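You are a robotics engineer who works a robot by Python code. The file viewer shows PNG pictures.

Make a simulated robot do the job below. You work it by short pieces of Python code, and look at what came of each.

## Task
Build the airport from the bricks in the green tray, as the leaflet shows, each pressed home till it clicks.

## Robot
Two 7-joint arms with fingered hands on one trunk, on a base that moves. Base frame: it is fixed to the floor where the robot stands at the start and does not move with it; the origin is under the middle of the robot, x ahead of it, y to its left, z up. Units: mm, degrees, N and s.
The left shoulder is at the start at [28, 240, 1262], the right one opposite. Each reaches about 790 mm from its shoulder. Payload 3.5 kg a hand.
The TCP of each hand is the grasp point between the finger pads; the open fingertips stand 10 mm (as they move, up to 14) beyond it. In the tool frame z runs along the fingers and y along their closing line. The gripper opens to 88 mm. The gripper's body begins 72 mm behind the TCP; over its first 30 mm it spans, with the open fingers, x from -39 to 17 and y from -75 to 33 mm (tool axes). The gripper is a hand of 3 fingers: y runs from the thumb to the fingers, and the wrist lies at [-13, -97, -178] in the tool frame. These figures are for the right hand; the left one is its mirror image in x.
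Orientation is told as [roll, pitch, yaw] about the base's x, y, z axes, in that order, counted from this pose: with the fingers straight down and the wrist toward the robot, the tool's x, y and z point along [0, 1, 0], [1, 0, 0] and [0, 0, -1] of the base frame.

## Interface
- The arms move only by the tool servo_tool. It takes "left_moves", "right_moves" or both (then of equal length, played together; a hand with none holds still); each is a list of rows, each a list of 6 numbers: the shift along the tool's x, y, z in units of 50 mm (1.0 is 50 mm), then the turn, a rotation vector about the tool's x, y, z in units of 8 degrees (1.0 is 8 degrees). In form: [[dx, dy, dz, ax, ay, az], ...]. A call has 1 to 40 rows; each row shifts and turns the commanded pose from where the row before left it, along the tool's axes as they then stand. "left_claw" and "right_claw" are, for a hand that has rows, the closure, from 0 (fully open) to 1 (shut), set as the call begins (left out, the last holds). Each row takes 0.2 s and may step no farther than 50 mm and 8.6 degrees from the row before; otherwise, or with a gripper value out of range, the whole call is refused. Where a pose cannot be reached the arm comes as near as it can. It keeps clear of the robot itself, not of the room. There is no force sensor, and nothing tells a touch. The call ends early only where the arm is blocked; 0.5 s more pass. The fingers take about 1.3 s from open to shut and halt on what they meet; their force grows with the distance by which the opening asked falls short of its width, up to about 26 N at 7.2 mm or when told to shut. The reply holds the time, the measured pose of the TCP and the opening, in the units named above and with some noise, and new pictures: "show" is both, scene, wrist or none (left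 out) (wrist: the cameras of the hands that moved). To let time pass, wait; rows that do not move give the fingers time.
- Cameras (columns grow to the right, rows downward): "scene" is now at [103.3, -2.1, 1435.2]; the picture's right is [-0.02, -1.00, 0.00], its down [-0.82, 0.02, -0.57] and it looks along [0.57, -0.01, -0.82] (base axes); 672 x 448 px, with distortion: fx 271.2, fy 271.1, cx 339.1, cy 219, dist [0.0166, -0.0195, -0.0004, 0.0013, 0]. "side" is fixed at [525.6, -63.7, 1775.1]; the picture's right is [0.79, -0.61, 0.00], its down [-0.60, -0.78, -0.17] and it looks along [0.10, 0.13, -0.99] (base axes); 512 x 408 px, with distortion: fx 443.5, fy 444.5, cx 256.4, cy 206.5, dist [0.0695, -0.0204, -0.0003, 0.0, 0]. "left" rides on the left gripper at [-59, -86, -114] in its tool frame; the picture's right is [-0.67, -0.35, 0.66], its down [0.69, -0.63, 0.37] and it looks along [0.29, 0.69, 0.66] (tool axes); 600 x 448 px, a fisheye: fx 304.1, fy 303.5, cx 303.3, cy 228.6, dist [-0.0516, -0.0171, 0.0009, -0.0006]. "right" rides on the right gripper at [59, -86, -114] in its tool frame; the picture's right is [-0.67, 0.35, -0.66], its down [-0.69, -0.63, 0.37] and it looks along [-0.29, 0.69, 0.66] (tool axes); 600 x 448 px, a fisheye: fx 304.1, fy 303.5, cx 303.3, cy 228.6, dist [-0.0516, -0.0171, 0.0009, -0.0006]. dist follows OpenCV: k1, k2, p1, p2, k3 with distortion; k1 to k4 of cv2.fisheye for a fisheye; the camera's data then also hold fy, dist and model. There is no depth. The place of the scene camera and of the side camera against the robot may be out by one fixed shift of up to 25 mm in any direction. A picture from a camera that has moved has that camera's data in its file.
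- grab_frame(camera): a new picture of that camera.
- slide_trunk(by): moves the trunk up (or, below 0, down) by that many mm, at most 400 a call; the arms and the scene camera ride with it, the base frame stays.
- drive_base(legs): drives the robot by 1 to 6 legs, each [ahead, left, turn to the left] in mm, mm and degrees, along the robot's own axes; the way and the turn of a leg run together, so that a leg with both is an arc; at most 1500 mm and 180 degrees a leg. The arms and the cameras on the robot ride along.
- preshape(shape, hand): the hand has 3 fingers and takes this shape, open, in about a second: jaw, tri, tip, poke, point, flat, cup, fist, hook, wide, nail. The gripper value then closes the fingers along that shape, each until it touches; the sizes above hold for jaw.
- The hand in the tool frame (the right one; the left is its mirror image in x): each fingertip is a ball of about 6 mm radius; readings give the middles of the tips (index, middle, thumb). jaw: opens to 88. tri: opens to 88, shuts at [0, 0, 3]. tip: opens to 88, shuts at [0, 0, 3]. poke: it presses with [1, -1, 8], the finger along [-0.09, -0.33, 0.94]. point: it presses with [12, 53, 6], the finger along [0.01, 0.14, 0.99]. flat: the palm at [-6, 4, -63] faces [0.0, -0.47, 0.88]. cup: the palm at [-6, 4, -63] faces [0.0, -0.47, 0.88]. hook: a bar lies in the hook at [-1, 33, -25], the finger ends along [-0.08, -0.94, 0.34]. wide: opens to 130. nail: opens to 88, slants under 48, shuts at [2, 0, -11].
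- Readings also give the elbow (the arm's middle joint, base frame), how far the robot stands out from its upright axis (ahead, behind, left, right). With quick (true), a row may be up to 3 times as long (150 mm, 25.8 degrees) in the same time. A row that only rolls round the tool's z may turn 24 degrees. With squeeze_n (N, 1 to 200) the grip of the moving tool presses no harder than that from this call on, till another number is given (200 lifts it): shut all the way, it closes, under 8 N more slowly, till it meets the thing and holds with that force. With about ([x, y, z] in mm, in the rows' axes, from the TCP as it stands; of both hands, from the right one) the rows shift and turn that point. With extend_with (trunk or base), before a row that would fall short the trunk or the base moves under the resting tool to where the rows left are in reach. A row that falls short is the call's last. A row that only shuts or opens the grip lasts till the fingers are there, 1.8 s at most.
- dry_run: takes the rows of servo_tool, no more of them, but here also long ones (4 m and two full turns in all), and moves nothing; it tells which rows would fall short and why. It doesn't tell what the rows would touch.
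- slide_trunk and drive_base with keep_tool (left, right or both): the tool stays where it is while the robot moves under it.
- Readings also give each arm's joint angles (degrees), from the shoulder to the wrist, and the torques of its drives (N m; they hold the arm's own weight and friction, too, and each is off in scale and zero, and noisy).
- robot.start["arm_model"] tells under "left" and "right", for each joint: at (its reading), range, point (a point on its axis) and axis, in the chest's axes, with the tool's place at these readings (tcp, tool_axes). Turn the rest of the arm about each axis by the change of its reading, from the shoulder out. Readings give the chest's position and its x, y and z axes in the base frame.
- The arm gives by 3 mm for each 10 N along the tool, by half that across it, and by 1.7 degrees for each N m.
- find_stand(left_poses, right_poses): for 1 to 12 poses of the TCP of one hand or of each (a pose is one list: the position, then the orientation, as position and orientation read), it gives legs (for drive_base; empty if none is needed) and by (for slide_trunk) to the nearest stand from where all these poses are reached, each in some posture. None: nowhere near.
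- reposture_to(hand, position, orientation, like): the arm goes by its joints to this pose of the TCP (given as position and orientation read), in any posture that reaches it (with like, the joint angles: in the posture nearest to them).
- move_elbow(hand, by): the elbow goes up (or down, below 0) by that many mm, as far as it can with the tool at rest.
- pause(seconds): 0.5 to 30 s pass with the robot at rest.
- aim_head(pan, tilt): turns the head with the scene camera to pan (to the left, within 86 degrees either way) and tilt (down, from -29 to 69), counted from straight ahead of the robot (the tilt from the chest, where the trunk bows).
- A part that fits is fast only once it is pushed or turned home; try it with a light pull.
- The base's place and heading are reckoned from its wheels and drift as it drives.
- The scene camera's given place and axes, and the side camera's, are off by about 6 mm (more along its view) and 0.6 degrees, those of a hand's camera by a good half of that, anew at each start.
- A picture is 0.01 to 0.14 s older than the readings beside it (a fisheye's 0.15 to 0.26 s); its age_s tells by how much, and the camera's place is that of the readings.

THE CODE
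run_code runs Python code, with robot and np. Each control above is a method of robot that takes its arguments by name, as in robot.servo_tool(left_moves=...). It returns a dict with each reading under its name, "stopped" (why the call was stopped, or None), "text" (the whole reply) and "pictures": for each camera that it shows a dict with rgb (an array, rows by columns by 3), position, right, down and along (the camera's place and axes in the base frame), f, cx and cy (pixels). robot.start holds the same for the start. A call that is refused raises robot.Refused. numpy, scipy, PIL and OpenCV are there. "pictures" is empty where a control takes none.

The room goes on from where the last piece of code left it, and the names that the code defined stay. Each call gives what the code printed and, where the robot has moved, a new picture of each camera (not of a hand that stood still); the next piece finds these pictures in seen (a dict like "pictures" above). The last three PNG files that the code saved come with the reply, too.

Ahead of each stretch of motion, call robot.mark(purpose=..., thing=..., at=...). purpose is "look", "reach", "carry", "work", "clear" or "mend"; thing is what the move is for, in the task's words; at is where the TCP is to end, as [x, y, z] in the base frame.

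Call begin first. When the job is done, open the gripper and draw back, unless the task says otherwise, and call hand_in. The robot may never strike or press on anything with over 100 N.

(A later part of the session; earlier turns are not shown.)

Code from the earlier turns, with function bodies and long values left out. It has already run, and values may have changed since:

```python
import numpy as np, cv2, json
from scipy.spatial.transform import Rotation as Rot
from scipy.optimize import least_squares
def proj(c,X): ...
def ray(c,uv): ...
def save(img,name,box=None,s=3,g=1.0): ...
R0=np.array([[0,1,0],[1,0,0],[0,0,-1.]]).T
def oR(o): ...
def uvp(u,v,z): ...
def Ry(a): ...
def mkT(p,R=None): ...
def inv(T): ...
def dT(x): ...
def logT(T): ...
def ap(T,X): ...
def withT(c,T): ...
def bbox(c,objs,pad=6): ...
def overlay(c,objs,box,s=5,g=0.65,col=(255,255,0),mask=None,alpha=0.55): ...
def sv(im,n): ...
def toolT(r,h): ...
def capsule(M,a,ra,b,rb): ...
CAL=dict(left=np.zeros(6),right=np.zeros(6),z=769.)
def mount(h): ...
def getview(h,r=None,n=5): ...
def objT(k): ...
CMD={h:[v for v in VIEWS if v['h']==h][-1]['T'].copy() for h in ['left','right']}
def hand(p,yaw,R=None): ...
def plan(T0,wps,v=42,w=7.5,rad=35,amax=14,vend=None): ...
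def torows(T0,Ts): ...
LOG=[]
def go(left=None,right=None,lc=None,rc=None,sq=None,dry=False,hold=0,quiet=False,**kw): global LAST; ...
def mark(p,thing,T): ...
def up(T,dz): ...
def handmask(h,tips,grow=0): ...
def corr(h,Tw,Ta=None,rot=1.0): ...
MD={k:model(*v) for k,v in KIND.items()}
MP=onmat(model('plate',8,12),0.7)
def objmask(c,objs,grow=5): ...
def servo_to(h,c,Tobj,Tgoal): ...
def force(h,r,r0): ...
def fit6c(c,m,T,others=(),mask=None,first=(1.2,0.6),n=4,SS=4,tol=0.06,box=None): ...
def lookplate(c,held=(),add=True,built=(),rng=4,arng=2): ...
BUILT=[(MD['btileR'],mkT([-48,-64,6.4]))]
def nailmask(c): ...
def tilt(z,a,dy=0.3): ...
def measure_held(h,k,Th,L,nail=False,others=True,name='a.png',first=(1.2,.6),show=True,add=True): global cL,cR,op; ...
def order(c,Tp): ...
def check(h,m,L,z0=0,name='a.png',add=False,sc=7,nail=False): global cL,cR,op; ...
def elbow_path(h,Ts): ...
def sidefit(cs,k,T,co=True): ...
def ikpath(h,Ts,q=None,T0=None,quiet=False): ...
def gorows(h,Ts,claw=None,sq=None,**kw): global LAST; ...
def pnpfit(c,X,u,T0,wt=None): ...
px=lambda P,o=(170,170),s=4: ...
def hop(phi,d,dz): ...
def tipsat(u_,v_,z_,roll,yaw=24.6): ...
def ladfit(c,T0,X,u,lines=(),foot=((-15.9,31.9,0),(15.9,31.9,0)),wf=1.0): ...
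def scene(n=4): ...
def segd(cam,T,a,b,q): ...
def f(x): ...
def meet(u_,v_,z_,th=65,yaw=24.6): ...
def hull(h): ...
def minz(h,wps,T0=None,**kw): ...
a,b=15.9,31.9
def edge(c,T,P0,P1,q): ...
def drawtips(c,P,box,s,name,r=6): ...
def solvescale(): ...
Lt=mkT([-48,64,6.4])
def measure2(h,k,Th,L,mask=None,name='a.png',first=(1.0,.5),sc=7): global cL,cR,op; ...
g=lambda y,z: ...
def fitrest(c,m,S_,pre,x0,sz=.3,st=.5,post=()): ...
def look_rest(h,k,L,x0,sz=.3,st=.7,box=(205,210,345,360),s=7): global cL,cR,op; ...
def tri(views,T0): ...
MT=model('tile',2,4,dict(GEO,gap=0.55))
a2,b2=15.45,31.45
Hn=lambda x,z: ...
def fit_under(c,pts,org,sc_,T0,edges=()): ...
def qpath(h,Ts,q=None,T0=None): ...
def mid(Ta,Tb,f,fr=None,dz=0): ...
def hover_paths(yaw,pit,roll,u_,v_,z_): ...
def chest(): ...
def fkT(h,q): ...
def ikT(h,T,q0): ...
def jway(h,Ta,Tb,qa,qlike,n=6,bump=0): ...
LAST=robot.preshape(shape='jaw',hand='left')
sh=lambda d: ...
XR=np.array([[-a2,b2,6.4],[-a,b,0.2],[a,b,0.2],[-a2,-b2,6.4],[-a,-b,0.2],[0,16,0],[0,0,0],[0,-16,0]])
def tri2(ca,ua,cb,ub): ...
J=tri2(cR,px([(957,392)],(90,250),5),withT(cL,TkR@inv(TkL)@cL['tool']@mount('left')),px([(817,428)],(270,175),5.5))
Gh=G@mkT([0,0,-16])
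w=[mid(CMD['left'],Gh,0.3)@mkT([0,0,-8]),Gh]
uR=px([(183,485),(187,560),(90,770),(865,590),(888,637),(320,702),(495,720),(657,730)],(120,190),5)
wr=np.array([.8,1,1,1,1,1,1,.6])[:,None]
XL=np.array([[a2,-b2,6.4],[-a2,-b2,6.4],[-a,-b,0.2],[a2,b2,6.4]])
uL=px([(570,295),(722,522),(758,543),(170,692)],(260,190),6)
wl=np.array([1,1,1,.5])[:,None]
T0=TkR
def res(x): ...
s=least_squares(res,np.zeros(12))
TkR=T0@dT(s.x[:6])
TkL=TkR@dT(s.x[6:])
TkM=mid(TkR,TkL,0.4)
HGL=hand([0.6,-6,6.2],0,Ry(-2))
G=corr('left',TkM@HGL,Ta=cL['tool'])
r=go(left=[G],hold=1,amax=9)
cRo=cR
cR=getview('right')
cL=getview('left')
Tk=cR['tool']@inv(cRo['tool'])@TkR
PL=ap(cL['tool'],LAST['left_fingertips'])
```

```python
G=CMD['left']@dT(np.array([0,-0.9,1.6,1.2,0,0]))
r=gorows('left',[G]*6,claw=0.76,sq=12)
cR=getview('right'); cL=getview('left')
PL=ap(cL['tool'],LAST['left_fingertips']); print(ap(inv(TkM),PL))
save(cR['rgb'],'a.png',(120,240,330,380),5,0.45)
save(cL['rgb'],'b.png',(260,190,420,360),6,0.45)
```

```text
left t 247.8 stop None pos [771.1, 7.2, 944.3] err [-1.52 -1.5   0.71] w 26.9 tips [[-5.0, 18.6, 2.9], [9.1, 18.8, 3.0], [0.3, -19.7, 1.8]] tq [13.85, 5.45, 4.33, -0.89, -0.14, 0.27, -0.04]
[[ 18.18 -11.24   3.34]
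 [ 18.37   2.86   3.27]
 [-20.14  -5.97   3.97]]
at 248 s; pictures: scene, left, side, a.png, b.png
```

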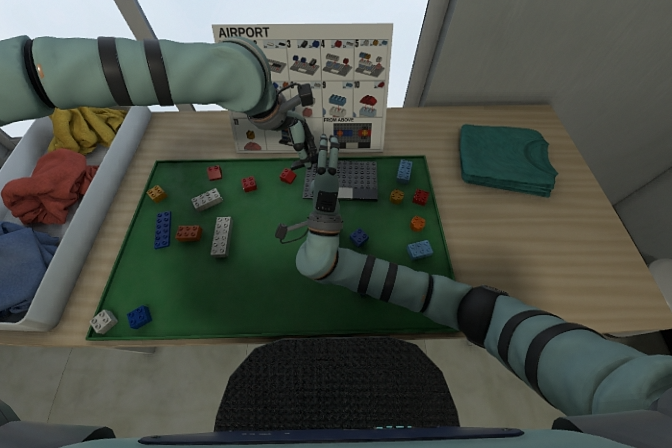

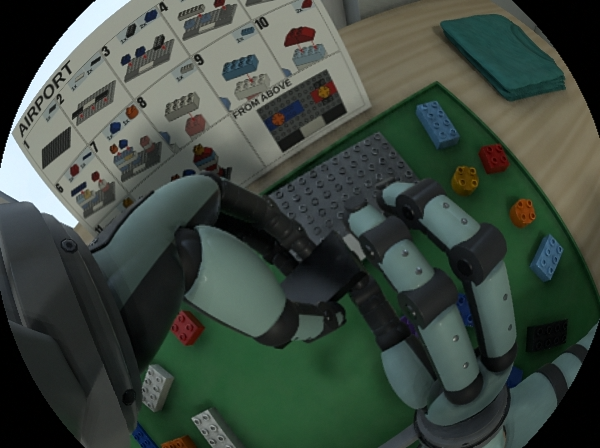

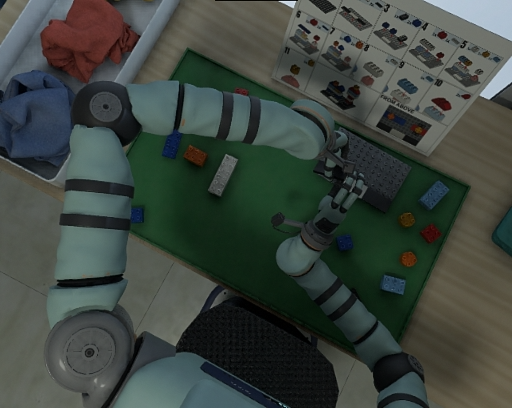

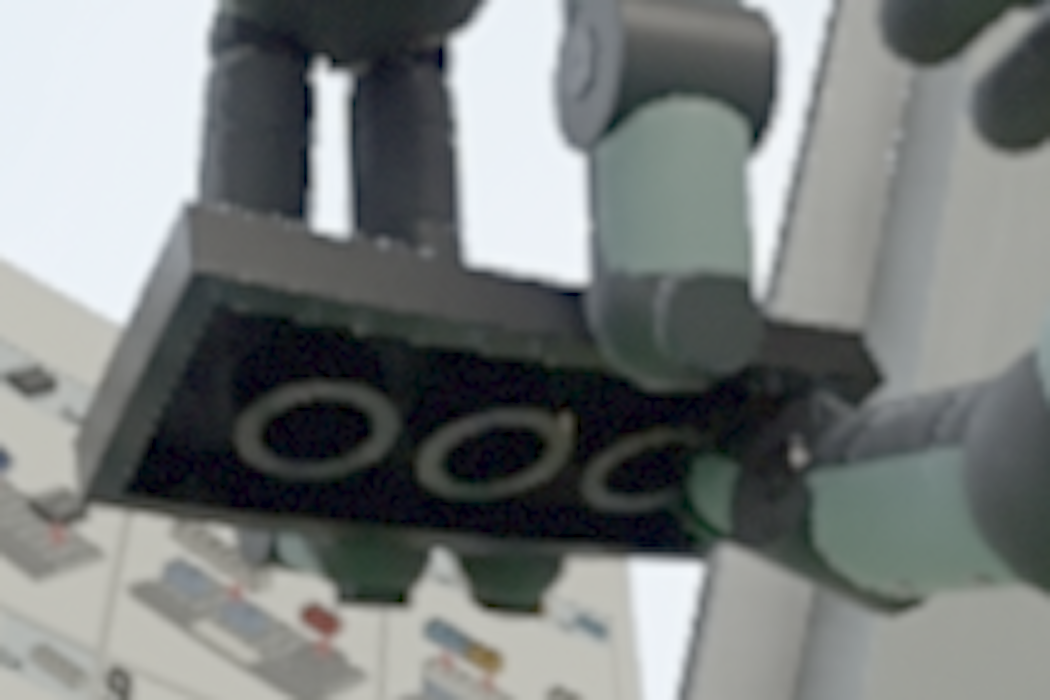

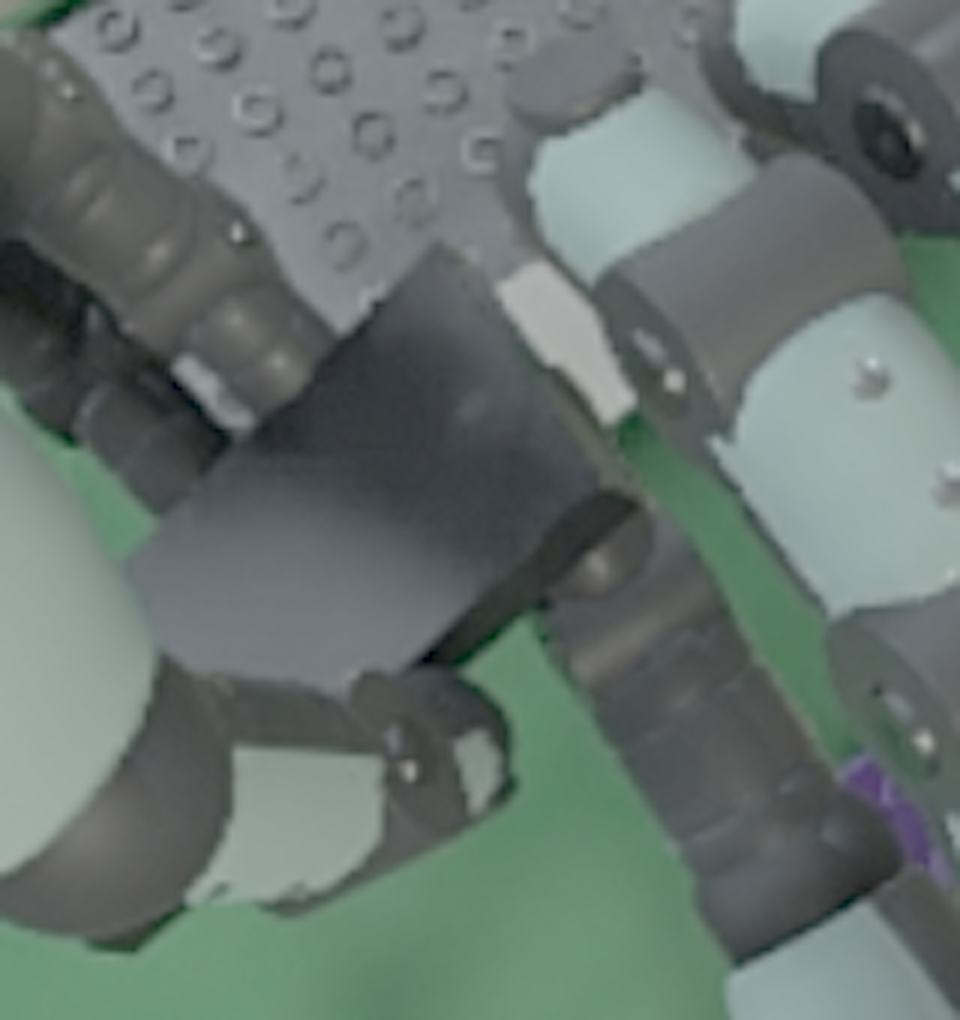

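```python
Gs0=CMD['right'].copy(); cL0=cL; Tp=TkR@mkT([-15.85,-24,-2])
def pry(th,dx,dz): return Tp@mkT([dx,0,dz],Ry(th))@inv(Tp)@Gs0
mark('mend','black tile, free the right thumb',pry(11,-2,-1.5))
rr0=LAST
r=gorows('right',[pry(3,-.5,-.4),pry(7,-1.3,-1),pry(11,-2,-1.5),pry(11,-2,-1.5)]); print(r['left_width'],force('right',r,rr0),force('left',r,rr0))
cR=getview('right'); cL=getview('left')
save(cR['rgb'],'a.png',(120,220,330,380),5,0.45)
save(np.hstack([cL0['rgb'][210:330,265:385],cL['rgb'][210:330,265:385]]),'b.png',None,6,0.45)
```

```text
right t 249.0 stop None pos [778.9, -20.1, 971.1] err [-0.67 -0.95  2.88] w 44.2 tips [[4.5, 28.5, 2.8], [-10.0, 28.4, 2.5], [-0.8, -29.1, 2.1]] tq [8.55, -2.71, 0.25, 4.7, -0.5, -0.43, 0.0]
26.2 [ 0.12 -0.45 -0.41] [ 0.38  0.17 -0.2 ]
at 249 s; pictures: scene, right, side, a.png, b.png
```

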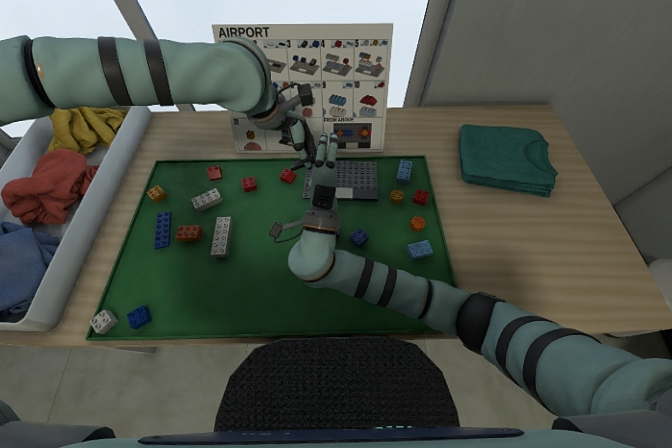

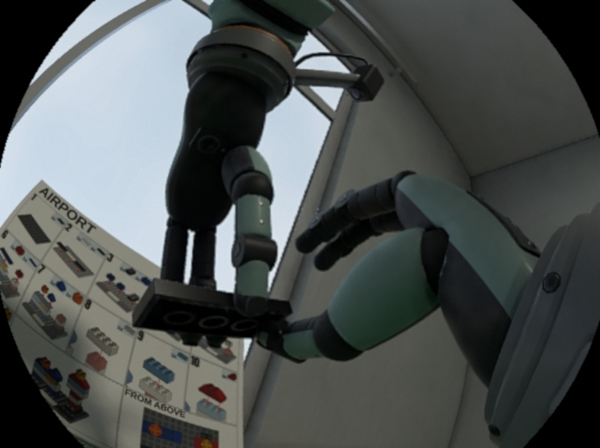

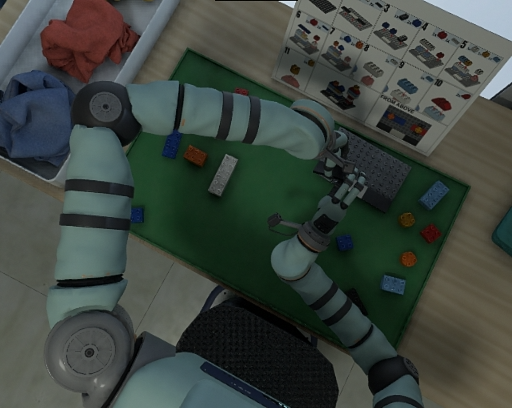

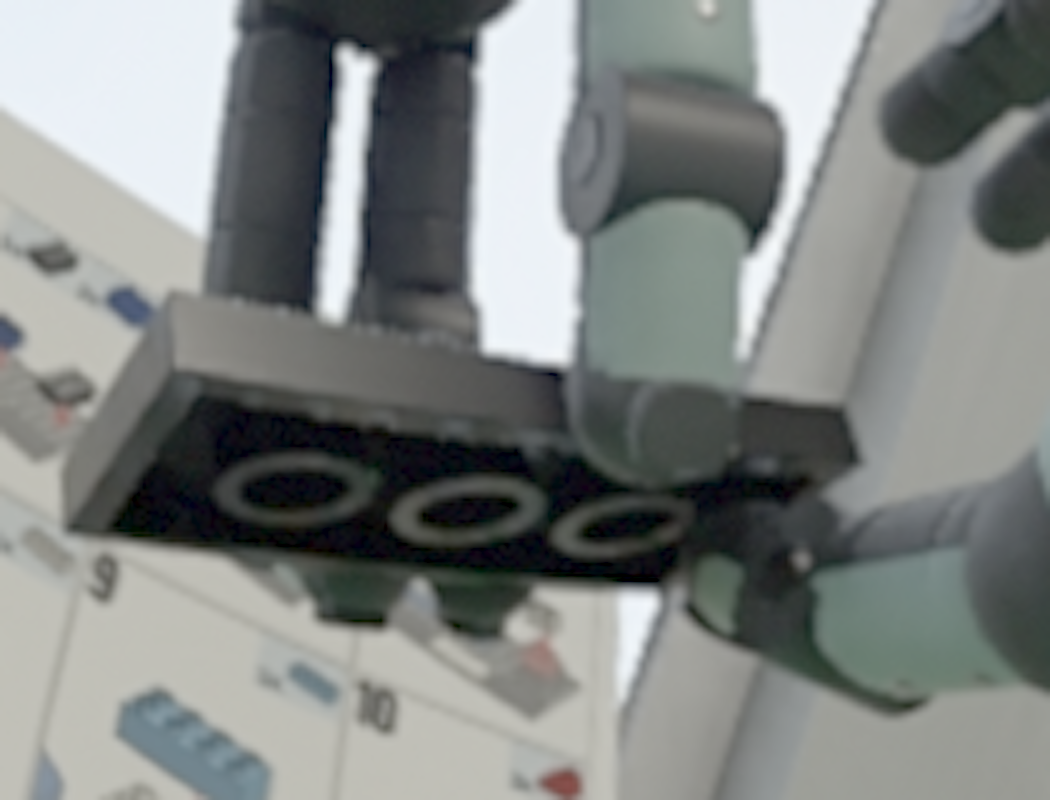

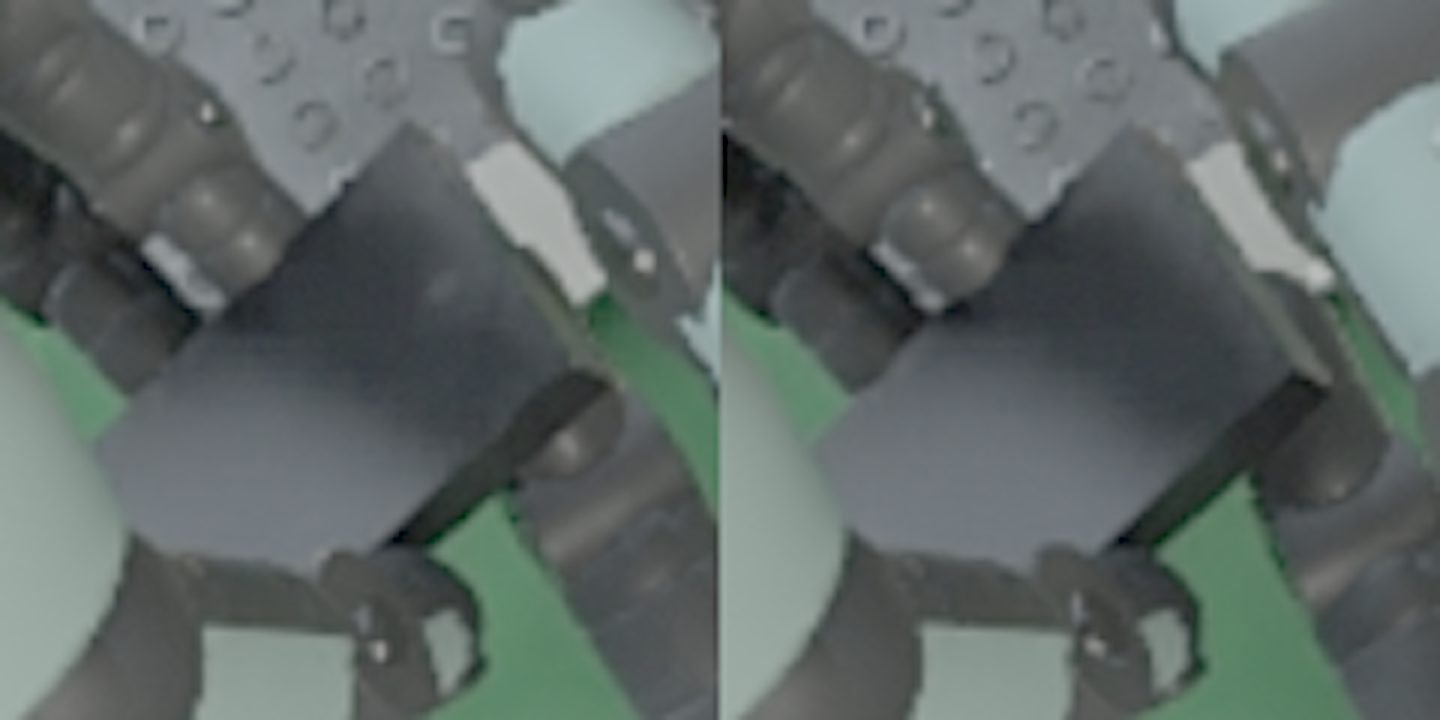

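```python
cLp=cL
XL=np.array([[a2,-b2,6.4],[-a2,-b2,6.4],[-a,-b,0.2],[a2,b2,6.4]]); o_=(265-120,210)
uL=px([(1130,122),(1295,370),(1330,388)],o_,6)
XR=np.array([[-a2,b2,6.4],[-a,b,0.2],[a,b,0.2],[a2,b2,6.4],[-a2,-b2,6.4],[-a,-b,0.2],[0,16,0],[0,0,0],[0,-16,0]])
uR=px([(172,293),(173,371),(68,527),(62,462),(843,405),(860,460),(295,489),(468,509),(622,526)],(120,220),5)
T0=TkM; tipsL=np.array([[-5.0,18.6,2.9],[9.1,18.8,3.0],[0.3,-19.7,1.8]])
def res(x):
    T=T0@dT(x[:6]); T2=T@dT(x[6:]); tp=ap(inv(T2)@cL['tool'],tipsL)
    return np.r_[(proj(cR,ap(T,XR))-uR).ravel()/0.5,(proj(cL,ap(T2,XL[:3]))-uL).ravel()/0.5,edge(cL,T2,[-a2,-32,6.4],[-a2,32,6.4],px([(1118,540)],o_,6)[0])/0.5,edge(cL,T2,[a2,-32,6.4],[a2,32,6.4],px([(812,448)],o_,6)[0])/0.5,((tp[0,0]+tp[1,0])/2+tp[2,0]+0.6)/0.8,x[6:9]/2,x[9:]/0.3]
s=least_squares(res,np.zeros(12)); print(s.x,s.fun.round(1))
TkL=T0@dT(s.x[:6])@dT(s.x[6:]); ThL=inv(cL['tool'])@TkL; print(ap(inv(ThL),tipsL),logT(inv(ThL)@inv(hand([0,0,0],0))))
sv(overlay(cL,[(MT,TkL)],(255,210,385,340),7,alpha=.3,g=0.45),'a.png')
GsL=objT('plate')@Lt@inv(ThL); GhL=up(GsL,15)
GRlook=hand(uvp(740,-462,CAL['z']+70),24.6+25,Ry(-45))
Rn=CMD['right']; e=TkR[:3,:3]
w1=mkT(Rn[:3,3]+e@[-9,-5,-10],Rn[:3,:3]); w2=mkT(Rn[:3,3]+e@[-22,-50,-18],Rn[:3,:3])
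wR=[w1,w2,GRlook]; wL=[up(GhL,35),GhL]
TsR=plan(CMD['right'],wR,rad=12); TsL=[CMD['left']]*4+plan(CMD['left'],wL,rad=20)
n=max(len(TsR),len(TsL)); TsR+= [TsR[-1]]*(n-len(TsR)); TsL+=[TsL[-1]]*(n-len(TsL))
def clear(Tl,Tr):
    HL=hull('left'); HR=hull('right'); A=ap(Tl,HL[:,:3]); B=ap(Tr,HR[:,:3]); return (np.linalg.norm(A[:,None]-B[None],axis=2)-HL[:,3][:,None]-HR[:,3][None]).min()
print([round(clear(l,r_)) for l,r_ in zip(TsL,TsR)]); print(minz('right',wR,rad=12)); print([ap(inv(l@ThL)@r_,np.array([-0.8,-29,2])).round().tolist() for l,r_ in zip(TsL,TsR)][:7])
r=robot.dry_run(left_moves=torows(CMD['left'],TsL),right_moves=torows(CMD['right'],TsR)); print(r['text'])
```

```text
[ 0.28  0.66  1.46 -0.68  0.95  1.49 -0.8   0.84 -1.93 -0.1   0.03  0.02] [ 0.5  0.3 -0.2 -0.4 -2.   0.9  1.6 -0.5 -1.5 -0.7  1.6  0.9  0.1  0.3 -0.2  0.3 -0.1 -1.1 -1.2  0.7 -0.9  0.1  3.5  0.8 -1.9 -0.3 -0.2 -0.4  0.4 -1.  -0.3  0.1  0.1]
[[ 18.55 -13.21   4.  ]
 [ 19.11   0.88   4.13]
 [-19.62  -6.96   4.04]] [ 0.01 -7.79  6.42  0.85 -1.72 -1.44]
[57, 60, 69, 87, 92, 102, 96, 85, 79, 79, 83, 83]
[81. 85. 92. 88. 85. 83. 71. 53. 37. 27. 23.]
[[-10.0, -30.0, -14.0], [-18.0, -49.0, -21.0], [-23.0, -76.0, -30.0], [-9.0, -82.0, -49.0], [1.0, -89.0, -62.0], [2.0, -102.0, -65.0], [-3.0, -119.0, -58.0]]
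every row is in reach
left fingertips at the last pose, as now bent (base frame): [[827.0, 22.0, 792.0], [822.0, 35.0, 792.0], [789.0, 14.0, 791.0]]
right fingertips at the last pose, as now bent (base frame): [[875.0, -94.0, 857.0], [886.0, -104.0, 857.0], [852.0, -128.0, 817.0]]
at 249 s; pictures: scene, side, a.png
```

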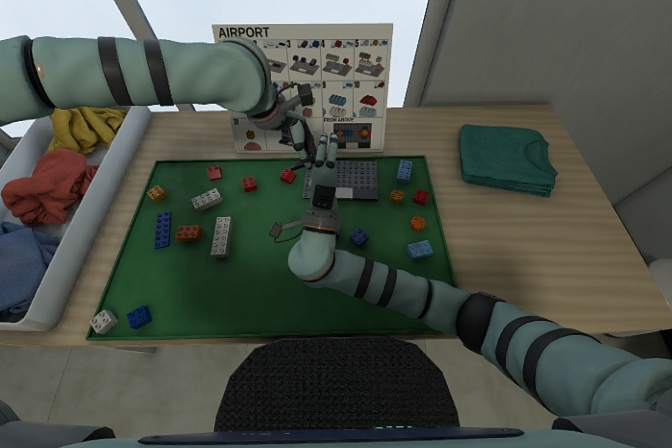

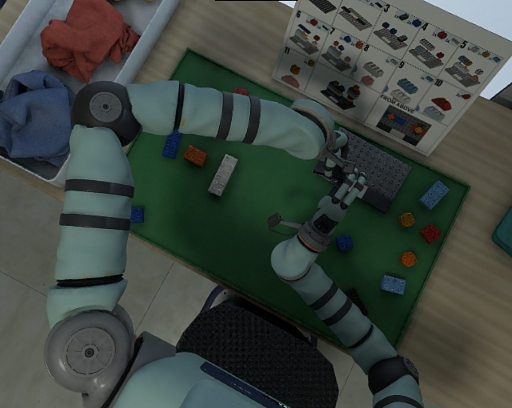

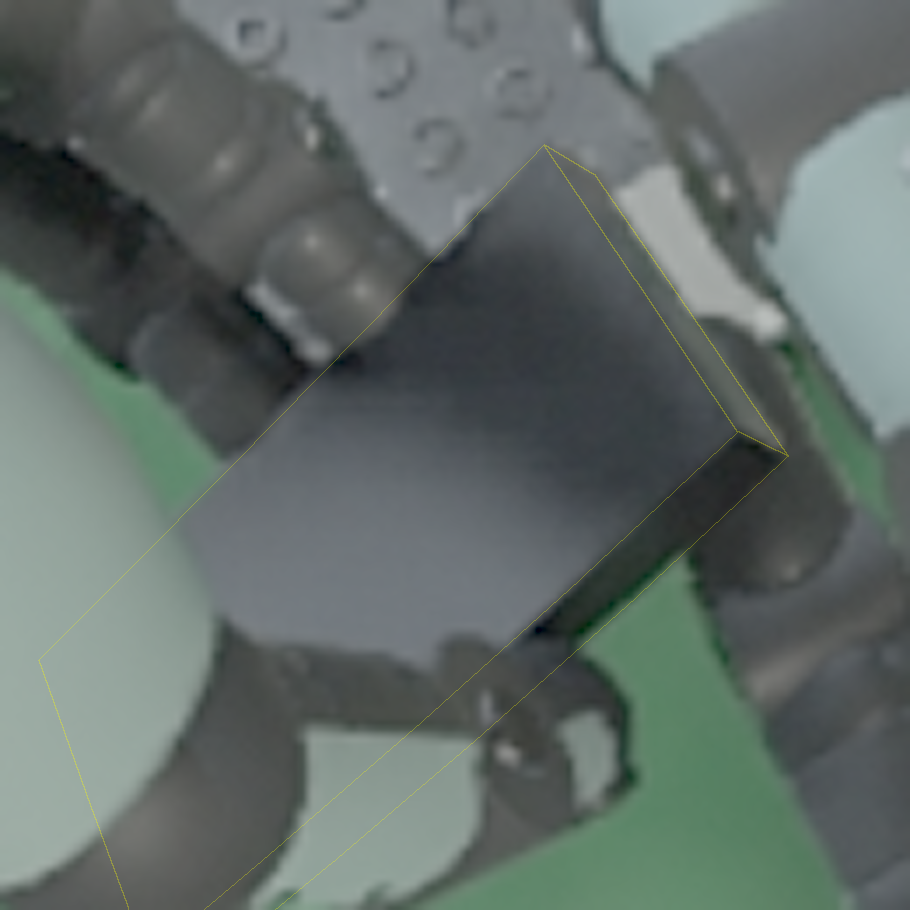

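```python
q,em,mg,P=qpath('right',wR); print(P[3],P[5]); assert P[3][2]>850
def go2(TsL,TsR,lc=None,rc=None,sq=None,hold=1):
    global LAST
    n=max(len(TsR),len(TsL))+hold; TsR=TsR+[TsR[-1]]*(n-len(TsR)); TsL=TsL+[TsL[-1]]*(n-len(TsL))
    a=dict(left_moves=torows(CMD['left'],TsL),right_moves=torows(CMD['right'],TsR))
    if lc is not None: a['left_claw']=float(lc)
    if rc is not None: a['right_claw']=float(rc)
    if sq is not None: a['squeeze_n']=sq
    r=robot.servo_tool(**a); LAST=r
    for h,t in (('left',TsL),('right',TsR)):
        CMD[h]=t[-1].copy(); LOG.append((h,CMD[h].copy(),r)); print(h,'t',r['time_s'],'stop',r['stopped'],'pos',r[h+'_position'],'err',toolT(r,h)[:3,3]-CMD[h][:3,3],'w',r[h+'_width'],'elb',r[h+'_elbow'],'q',r[h+'_joint angles'])
    if r['stopped']: print(r['text'])
    return r
mark('carry','black tile',GhL)
r=go2(TsL,TsR)
cL=getview('left'); cL['mask']=handmask('left',LAST['left_fingertips'],1)
opL=lookplate(cL,[(MD['btileL'],cL['tool']@ThL)],built=BUILT,add=False); S_=opL['T']@Lt
print('by hold',logT(inv(S_)@cL['tool']@ThL))
blL=[(MP,opL['T'])]+[(m,opL['T']@l) for m,l in order(cL,opL['T'])]
sv(overlay(cL,blL+[(MT,cL['tool']@ThL)],(255,210,395,350),7,alpha=.25,g=0.5),'a.png')
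cR=getview('right'); Tk=cL['tool']@ThL
bx=bbox(cR,[(MP,opL['T']),(MT,Tk)],10); print(bx); sv(overlay(cR,blL+[(MT,Tk)],bx,5,alpha=.2,g=0.5),'b.png')
```

```text
[ 724.16 -534.02  999.36] [ 748.91 -268.13  893.36]
left t 252.6 stop None pos [807.3, 20.1, 793.4] err [-2.06 -1.47 -0.48] w 25.7 elb [540.0, 172.4, 1120.5] q [84.3, 32.3, -101.3, 90.6, 53.1, -67.4, 117.7]
right t 252.6 stop None pos [863.3, -112.4, 838.8] err [-1.86 -0.38  2.74] w 44.2 elb [726.9, -536.5, 1002.7] q [42.9, 50.4, -71.0, 105.1, -34.8, -47.9, 121.1]
 plate search [ 0.    1.   -0.25] [874.58 -12.85 765.85   0.1   -0.08  21.13] rms 5.5
by hold [-2.26 -1.51 14.4  -0.28 -0.06  0.35]
[54, 122, 281, 400]
at 253 s; pictures: scene, right, left, side, a.png, b.png
```

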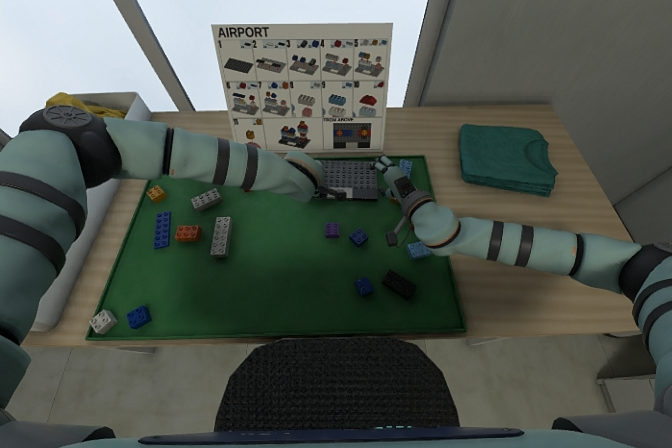

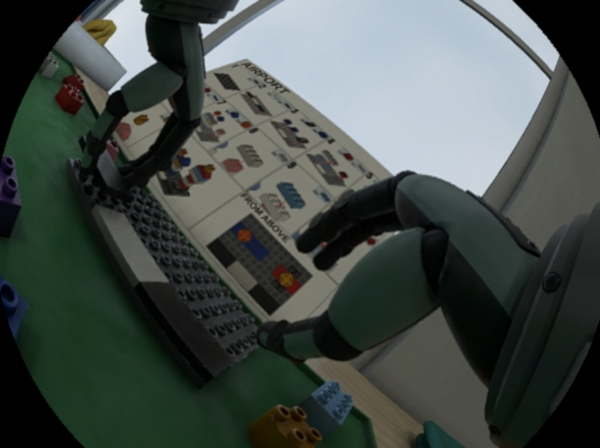

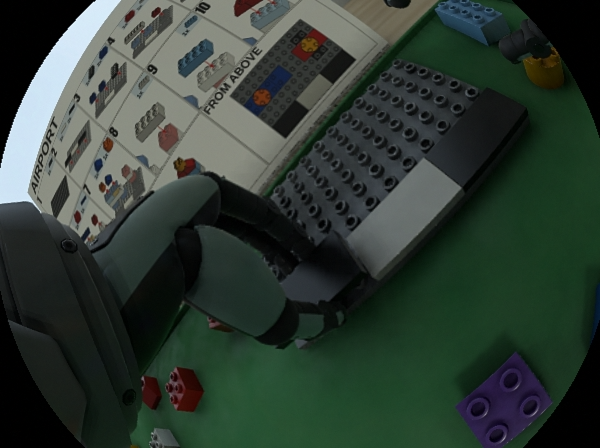

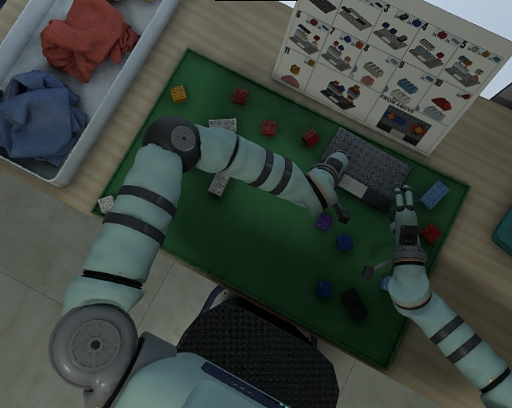

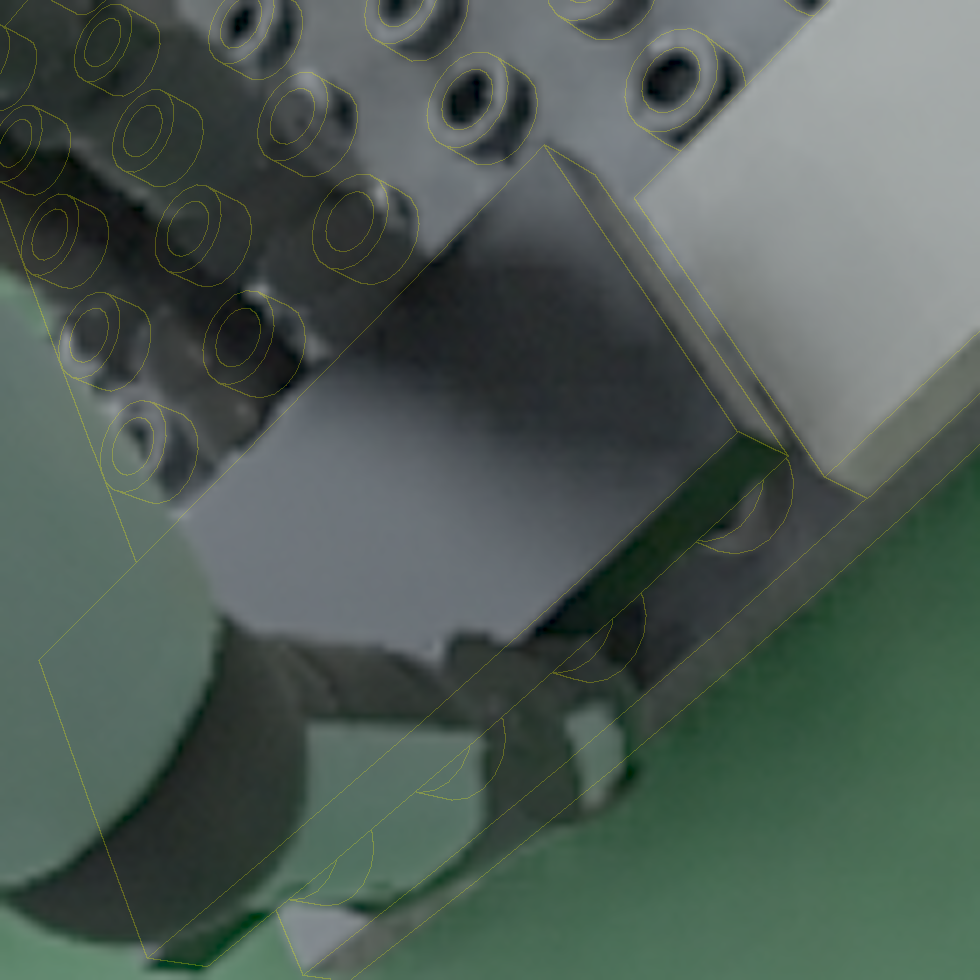

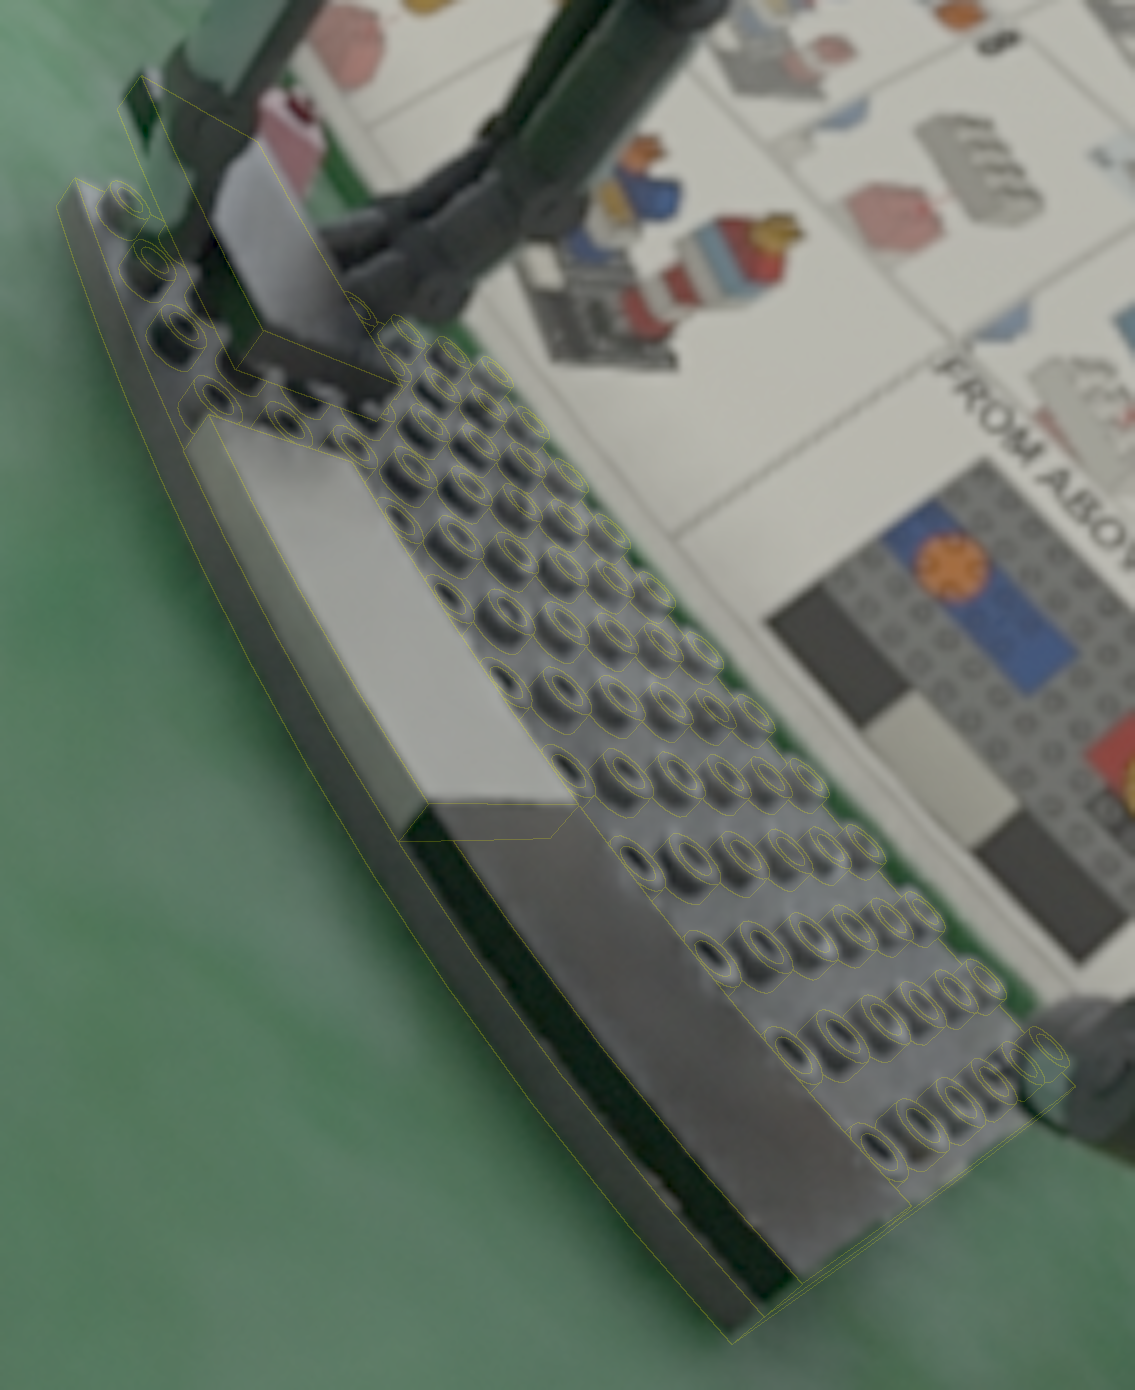

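```python
def othermask(c,h,tool,tips,base=None,r=(8.5,7)):
    M=(np.ones((448,600)) if base is None else base).astype(np.uint8); tips=np.array(tips)
    def cap(P,rad):
        W=ap(tool,np.array(P,float)); U_=proj(c,W); R_=rad*c['f']/np.linalg.norm(W-c['position'],axis=1)+1
        for i in range(len(P)-1): capsule(M,U_[i],R_[i],U_[i+1],R_[i+1])
    cap([tips[2],tips[2]+[0,-9,-15],[0,-32+(tips[2][1]+20)*.4,-45],[0,-25,-80]],r[0])
    for t in tips[:2]: cap([t,t+[0,10,-12],t+[0,18,-32],[t[0],25,-70]],r[1])
    return M>0
def tri(views,T0,sig=None):
    def f(x):
        r=[]
        for cc,Tp,o in views:
            T=Tp@T0@dT(x); e=logT(inv(o['F'])@T@inv(o['T'])@o['F']); d=np.linalg.norm(cc['position']-T[:3,3])/150
            r+=list(e/np.hypot(np.array([.15*d,.15*d,3*d*d,.7*d,.7*d,.25*d]),2*o['sd']))
        return np.array(r)
    s=least_squares(f,np.zeros(6)); print('res',s.fun.round(1),'sd',np.sqrt(np.diag(np.linalg.inv(s.jac.T@s.jac)))); return T0@dT(s.x)
mkL=np.ones((448,600),np.uint8)
cv2.fillPoly(mkL,[px([(-200,0),(180,0),(400,170),(450,250),(330,365),(220,470),(190,505),(228,610),(440,635),(520,630),(600,650),(645,720),(640,790),(570,835),(400,915),(290,905),(230,920),(150,950),(-200,950)],(255,210),7).astype(np.int32)],0); MKL=(mkL>0)&(cL['mask']|(np.mgrid[:448,:600][0]>335))
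def duo(m,Th,L,name=('a.png','b.png'),first=(0.8,)):
    global opL,opR,blL,blR,oL,oR
    Tk=cL['tool']@Th
    opL=lookplate(cL,[(m,Tk)],built=BUILT,add=False); Lk=inv(opL['T'])@Tk
    cR['mask']=othermask(cR,'left',cL['tool'],LAST['left_fingertips'],handmask('right',LAST['right_fingertips'],1))
    opR=fit6c(cR,MP,opL['T'],mask=cR['mask']&objmask(cR,[(m,Tk)]+[(mm,opL['T']@l) for mm,l in BUILT],3),first=(1.2,.6)); print(' R plate',logT(inv(opL['T'])@opR['T']),opR['sd'],opR['rms'])
    blL=[(MP,opL['T'])]+[(mm,opL['T']@l) for mm,l in order(cL,opL['T'])]; blR=[(MP,opR['T'])]+[(mm,opR['T']@l) for mm,l in order(cR,opR['T'])]
    oL=fit6c(cL,m,Tk,others=blL,mask=MKL,first=first); oR=fit6c(cR,m,opR['T']@Lk,others=blR,first=first)
    print(' hold',logT(inv(L)@Lk)); print(' L',logT(inv(opL['T']@L)@oL['T']),oL['sd'],round(oL['rms'],1)); print(' R',logT(inv(opR['T']@L)@oR['T']),oR['sd'],round(oR['rms'],1))
    Lk=tri([(cL,opL['T'],oL),(cR,opR['T'],oR)],Lk); print(' both',logT(inv(L)@Lk))
    sv(overlay(cL,blL+[(m,opL['T']@Lk)],bbox(cL,[(m,Tk)],14),7,alpha=.2,g=0.5),name[0]); sv(overlay(cR,blR+[(m,opR['T']@Lk)],bbox(cR,[(m,Tk)],14),12,alpha=.2,g=0.5,mask=None),name[1])
    return Lk
Lk=duo(MT,ThL,Lt)
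```

```text
plate search [ 0.    1.   -0.25] [874.59 -12.85 765.85   0.1   -0.08  21.13] rms 5.49
 R plate [ 0.58  1.03 -0.26 -0.06  0.08  0.1 ] [0.04 0.02 0.16 0.05 0.07 0.03] 5.687774501550313
 hold [-2.26 -1.51 14.4  -0.28 -0.06  0.35]
 L [-3.61 -2.33 16.49  0.99 -0.78  1.1 ] [0.03 0.04 0.23 0.22 0.18 0.09] 2.7
 R [ 0.67  3.32 14.34  1.08 -0.75  1.75] [0.17 0.11 2.08 0.39 0.65 0.36] 4.3
res [ 0.4 -0.1 -0.  -0.   0.1 -0.1 -0.9  0.2 -0.9  0.  -0.4  0.1] sd [0.45 0.37 0.46 0.62 0.65 0.56]
 both [-3.72 -2.33 16.55  1.02 -0.8   1.15]
at 253 s; pictures: a.png, b.png
```

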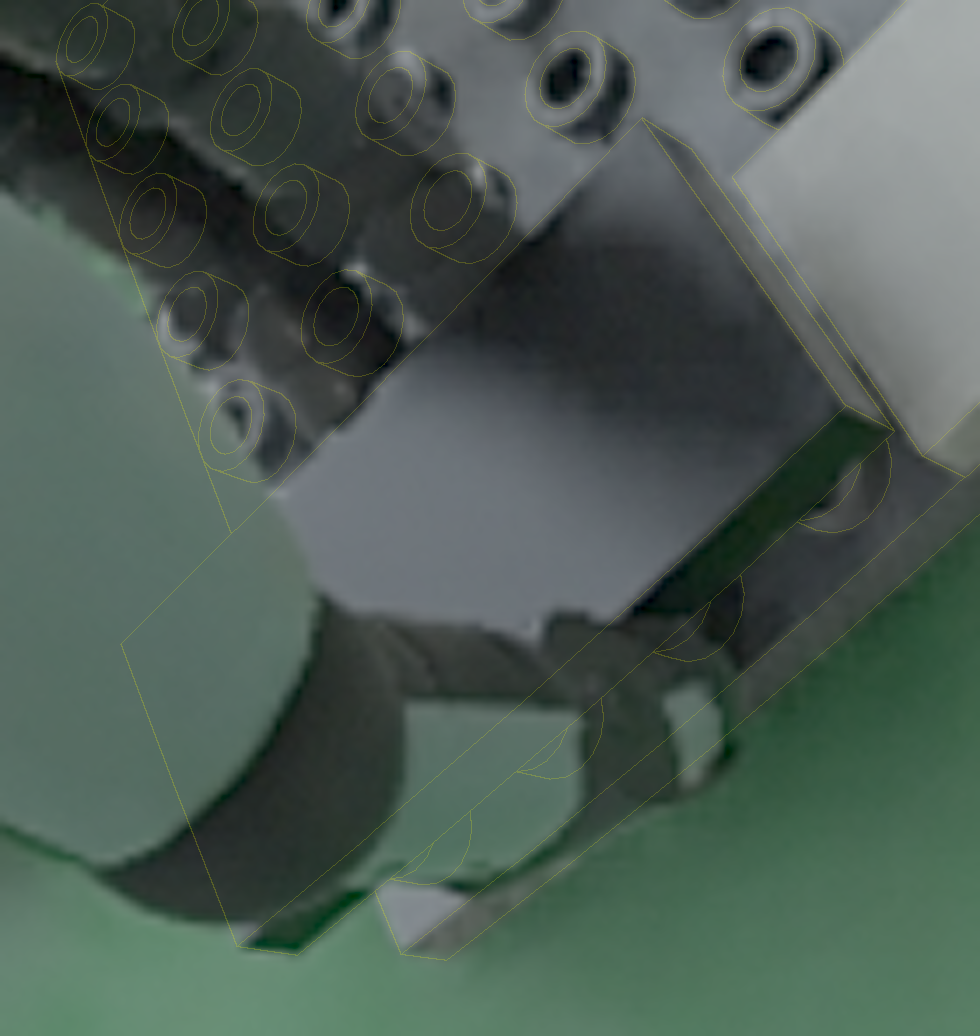

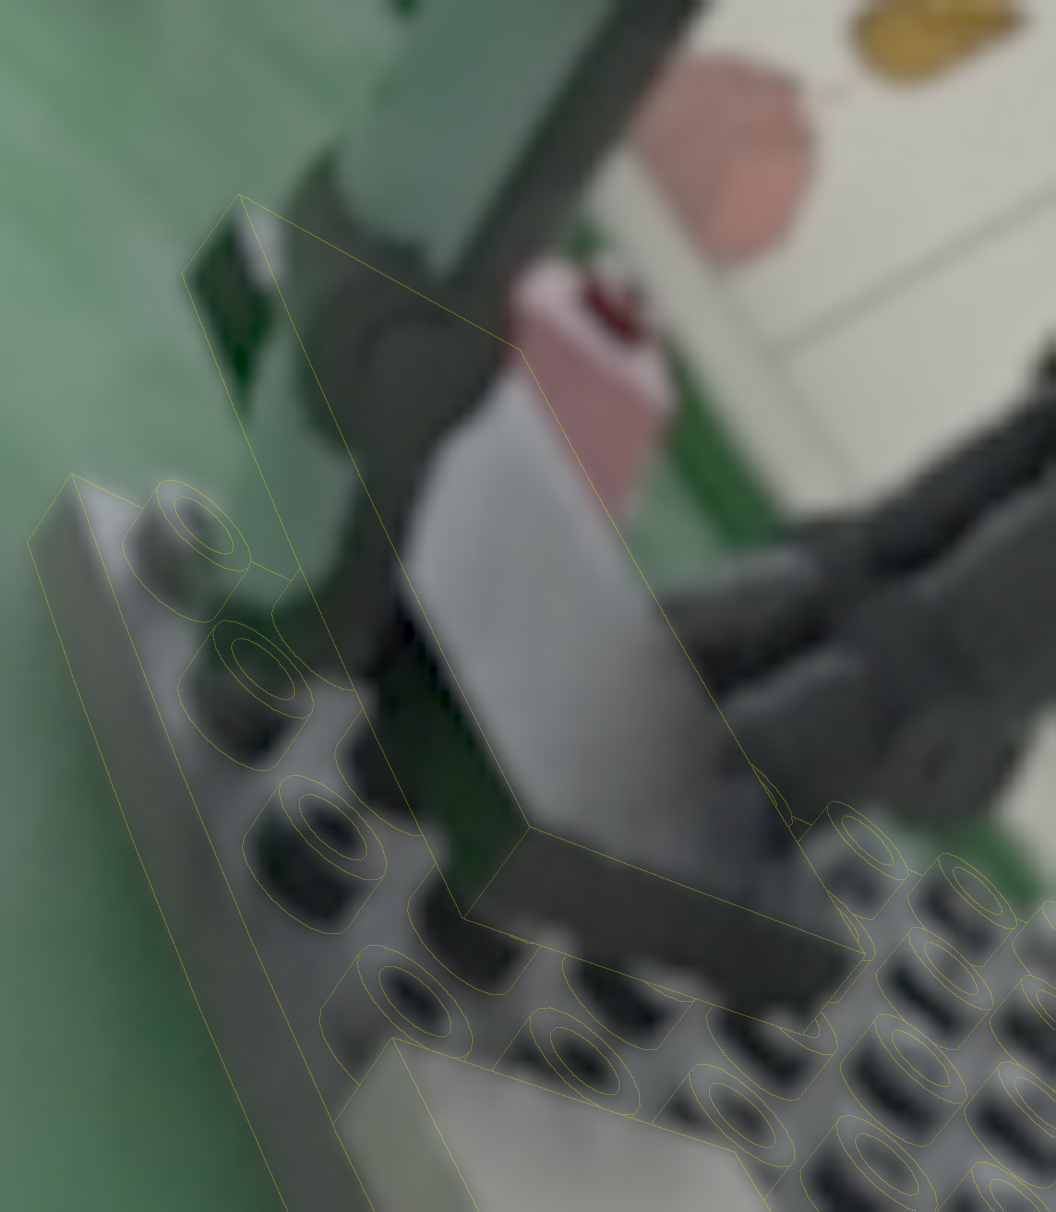

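```python
ThL=inv(cL['tool'])@opL['T']@Lk
G=servo_to('left',cL,opL['T']@Lk,opL['T']@Lt@mkT([-0.1,0.15,8.2]))
mark('carry','black tile',G); r0=LAST
r=go(left=[mid(CMD['left'],G,0.8,1,2),G],amax=6,hold=1,rad=3)
cL=getview('left'); cL['mask']=handmask('left',LAST['left_fingertips'],1); cR=getview('right')
Lk=duo(MT,ThL,Lt,first=(0.5,))
```

```text
Traceback (most recent call last):
  File "code212", line 4, in <module>
    r=go(left=[mid(CMD['left'],G,0.8,1,2),G],amax=6,hold=1,rad=3)
  File "code21", line 52, in go
    CMD[h]=t[-1].copy(); e=toolT(r,h)[:3,3]-CMD[h][:3,3]; er=np.degrees(Rot.from_matrix(toolT(r,h)[:3,:3]@CMD[h][:3,:3].T).as_rotvec())
                           ~~~~~^^^^^
  File "code16", line 2, in toolT
    def toolT(r,h): return mkT(r[h+'_position'],oR(r[h+'_orientation']))
                                                ~~^^^^^^^^^^^^^^^^^^^^^
TypeError: 'dict' object is not callable
at 254 s; pictures: scene, left, side
```

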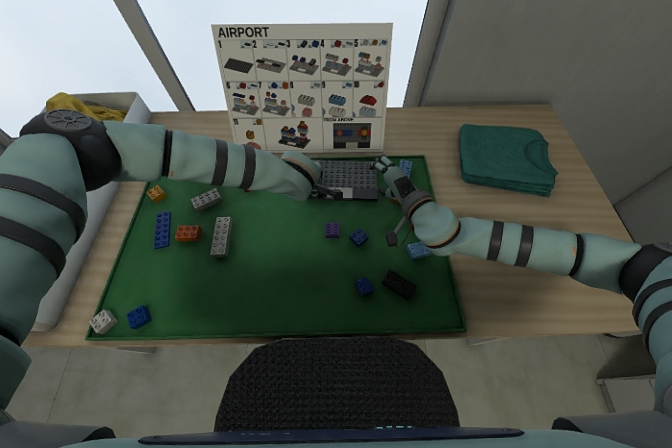

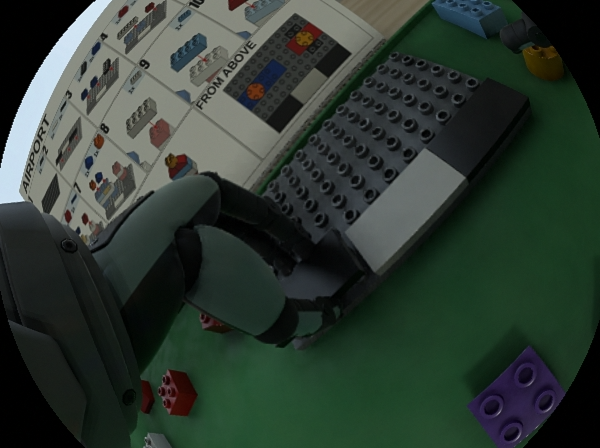

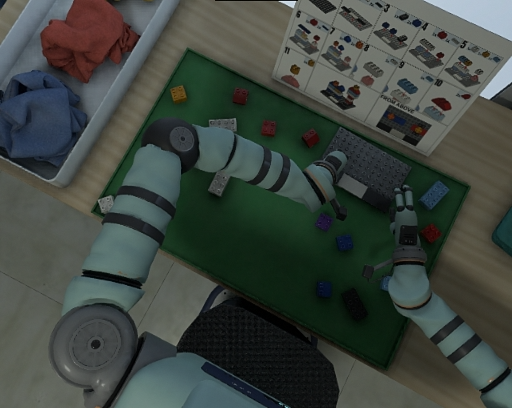

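```python
def oR(o): return Rot.from_euler('xyz',o,degrees=True).as_matrix()@R0
print(logT(inv(toolT(LAST,'left'))@CMD['left']),LAST['left_width'],force('left',LAST,r0))
def duo(m,Th,L,name=('a.png','b.png'),first=(0.8,),mask=None):
    global opL,opR,blL,blR,fL,fR
    Tk=cL['tool']@Th
    opL=lookplate(cL,[(m,Tk)],built=BUILT,add=False); Lk=inv(opL['T'])@Tk
    cR['mask']=othermask(cR,'left',cL['tool'],LAST['left_fingertips'],handmask('right',LAST['right_fingertips'],1))
    opR=fit6c(cR,MP,opL['T'],mask=cR['mask']&objmask(cR,[(m,Tk)]+[(mm,opL['T']@l) for mm,l in BUILT],3),first=(1.2,.6)); print(' R plate',logT(inv(opL['T'])@opR['T']),opR['sd'],opR['rms'])
    blL=[(MP,opL['T'])]+[(mm,opL['T']@l) for mm,l in order(cL,opL['T'])]; blR=[(MP,opR['T'])]+[(mm,opR['T']@l) for mm,l in order(cR,opR['T'])]
    fL=fit6c(cL,m,Tk,others=blL,mask=MKL if mask is None else mask,first=first); fR=fit6c(cR,m,opR['T']@Lk,others=blR,first=first)
    print(' hold',logT(inv(L)@Lk)); print(' L',logT(inv(opL['T']@L)@fL['T']),fL['sd'],round(fL['rms'],1)); print(' R',logT(inv(opR['T']@L)@fR['T']),fR['sd'],round(fR['rms'],1))
    Lk=tri([(cL,opL['T'],fL),(cR,opR['T'],fR)],Lk); print(' both',logT(inv(L)@Lk))
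    sv(overlay(cL,blL+[(m,opL['T']@Lk)],bbox(cL,[(m,Tk)],14),7,alpha=.2,g=0.5),name[0]); sv(overlay(cR,blR+[(m,opR['T']@Lk)],bbox(cR,[(m,Tk)],14),12,alpha=.2,g=0.5,mask=None),name[1])
    return Lk
cL=getview('left'); cL['mask']=handmask('left',LAST['left_fingertips'],1); cR=getview('right')
Lk=duo(MT,ThL,Lt,first=(0.5,))
```

```text
[ 0.06  2.95 -0.1   0.07 -0.07  0.4 ] 21.8 [-0.65  0.54  0.79]
 plate search [-1.    1.   -0.25] [874.26 -13.02 765.38   0.09  -0.11  21.08] rms 5.38
 R plate [ 0.71  0.44  0.25 -0.08  0.17  0.08] [0.04 0.02 0.19 0.05 0.07 0.04] 5.700214293488262
 hold [-0.34  1.51  9.03  0.25  0.13  0.08]
 L [ 0.94  1.63  8.76 -1.04  0.69 -0.08] [0.03 0.05 0.27 0.23 0.22 0.1 ] 2.7
 R [ 3.38  4.64  6.95 -1.24  0.89 -0.21] [0.16 0.11 2.12 0.48 0.79 0.39] 4.5
res [ 0.3 -0.1  0.2  0.1 -0.   0.  -0.6  0.2 -0.4 -0.1  0.1 -0.1] sd [0.46 0.37 0.47 0.65 0.68 0.6 ]
 both [ 1.4   2.    8.11 -1.09  0.75 -0.1 ]
at 254 s; pictures: a.png, b.png
```

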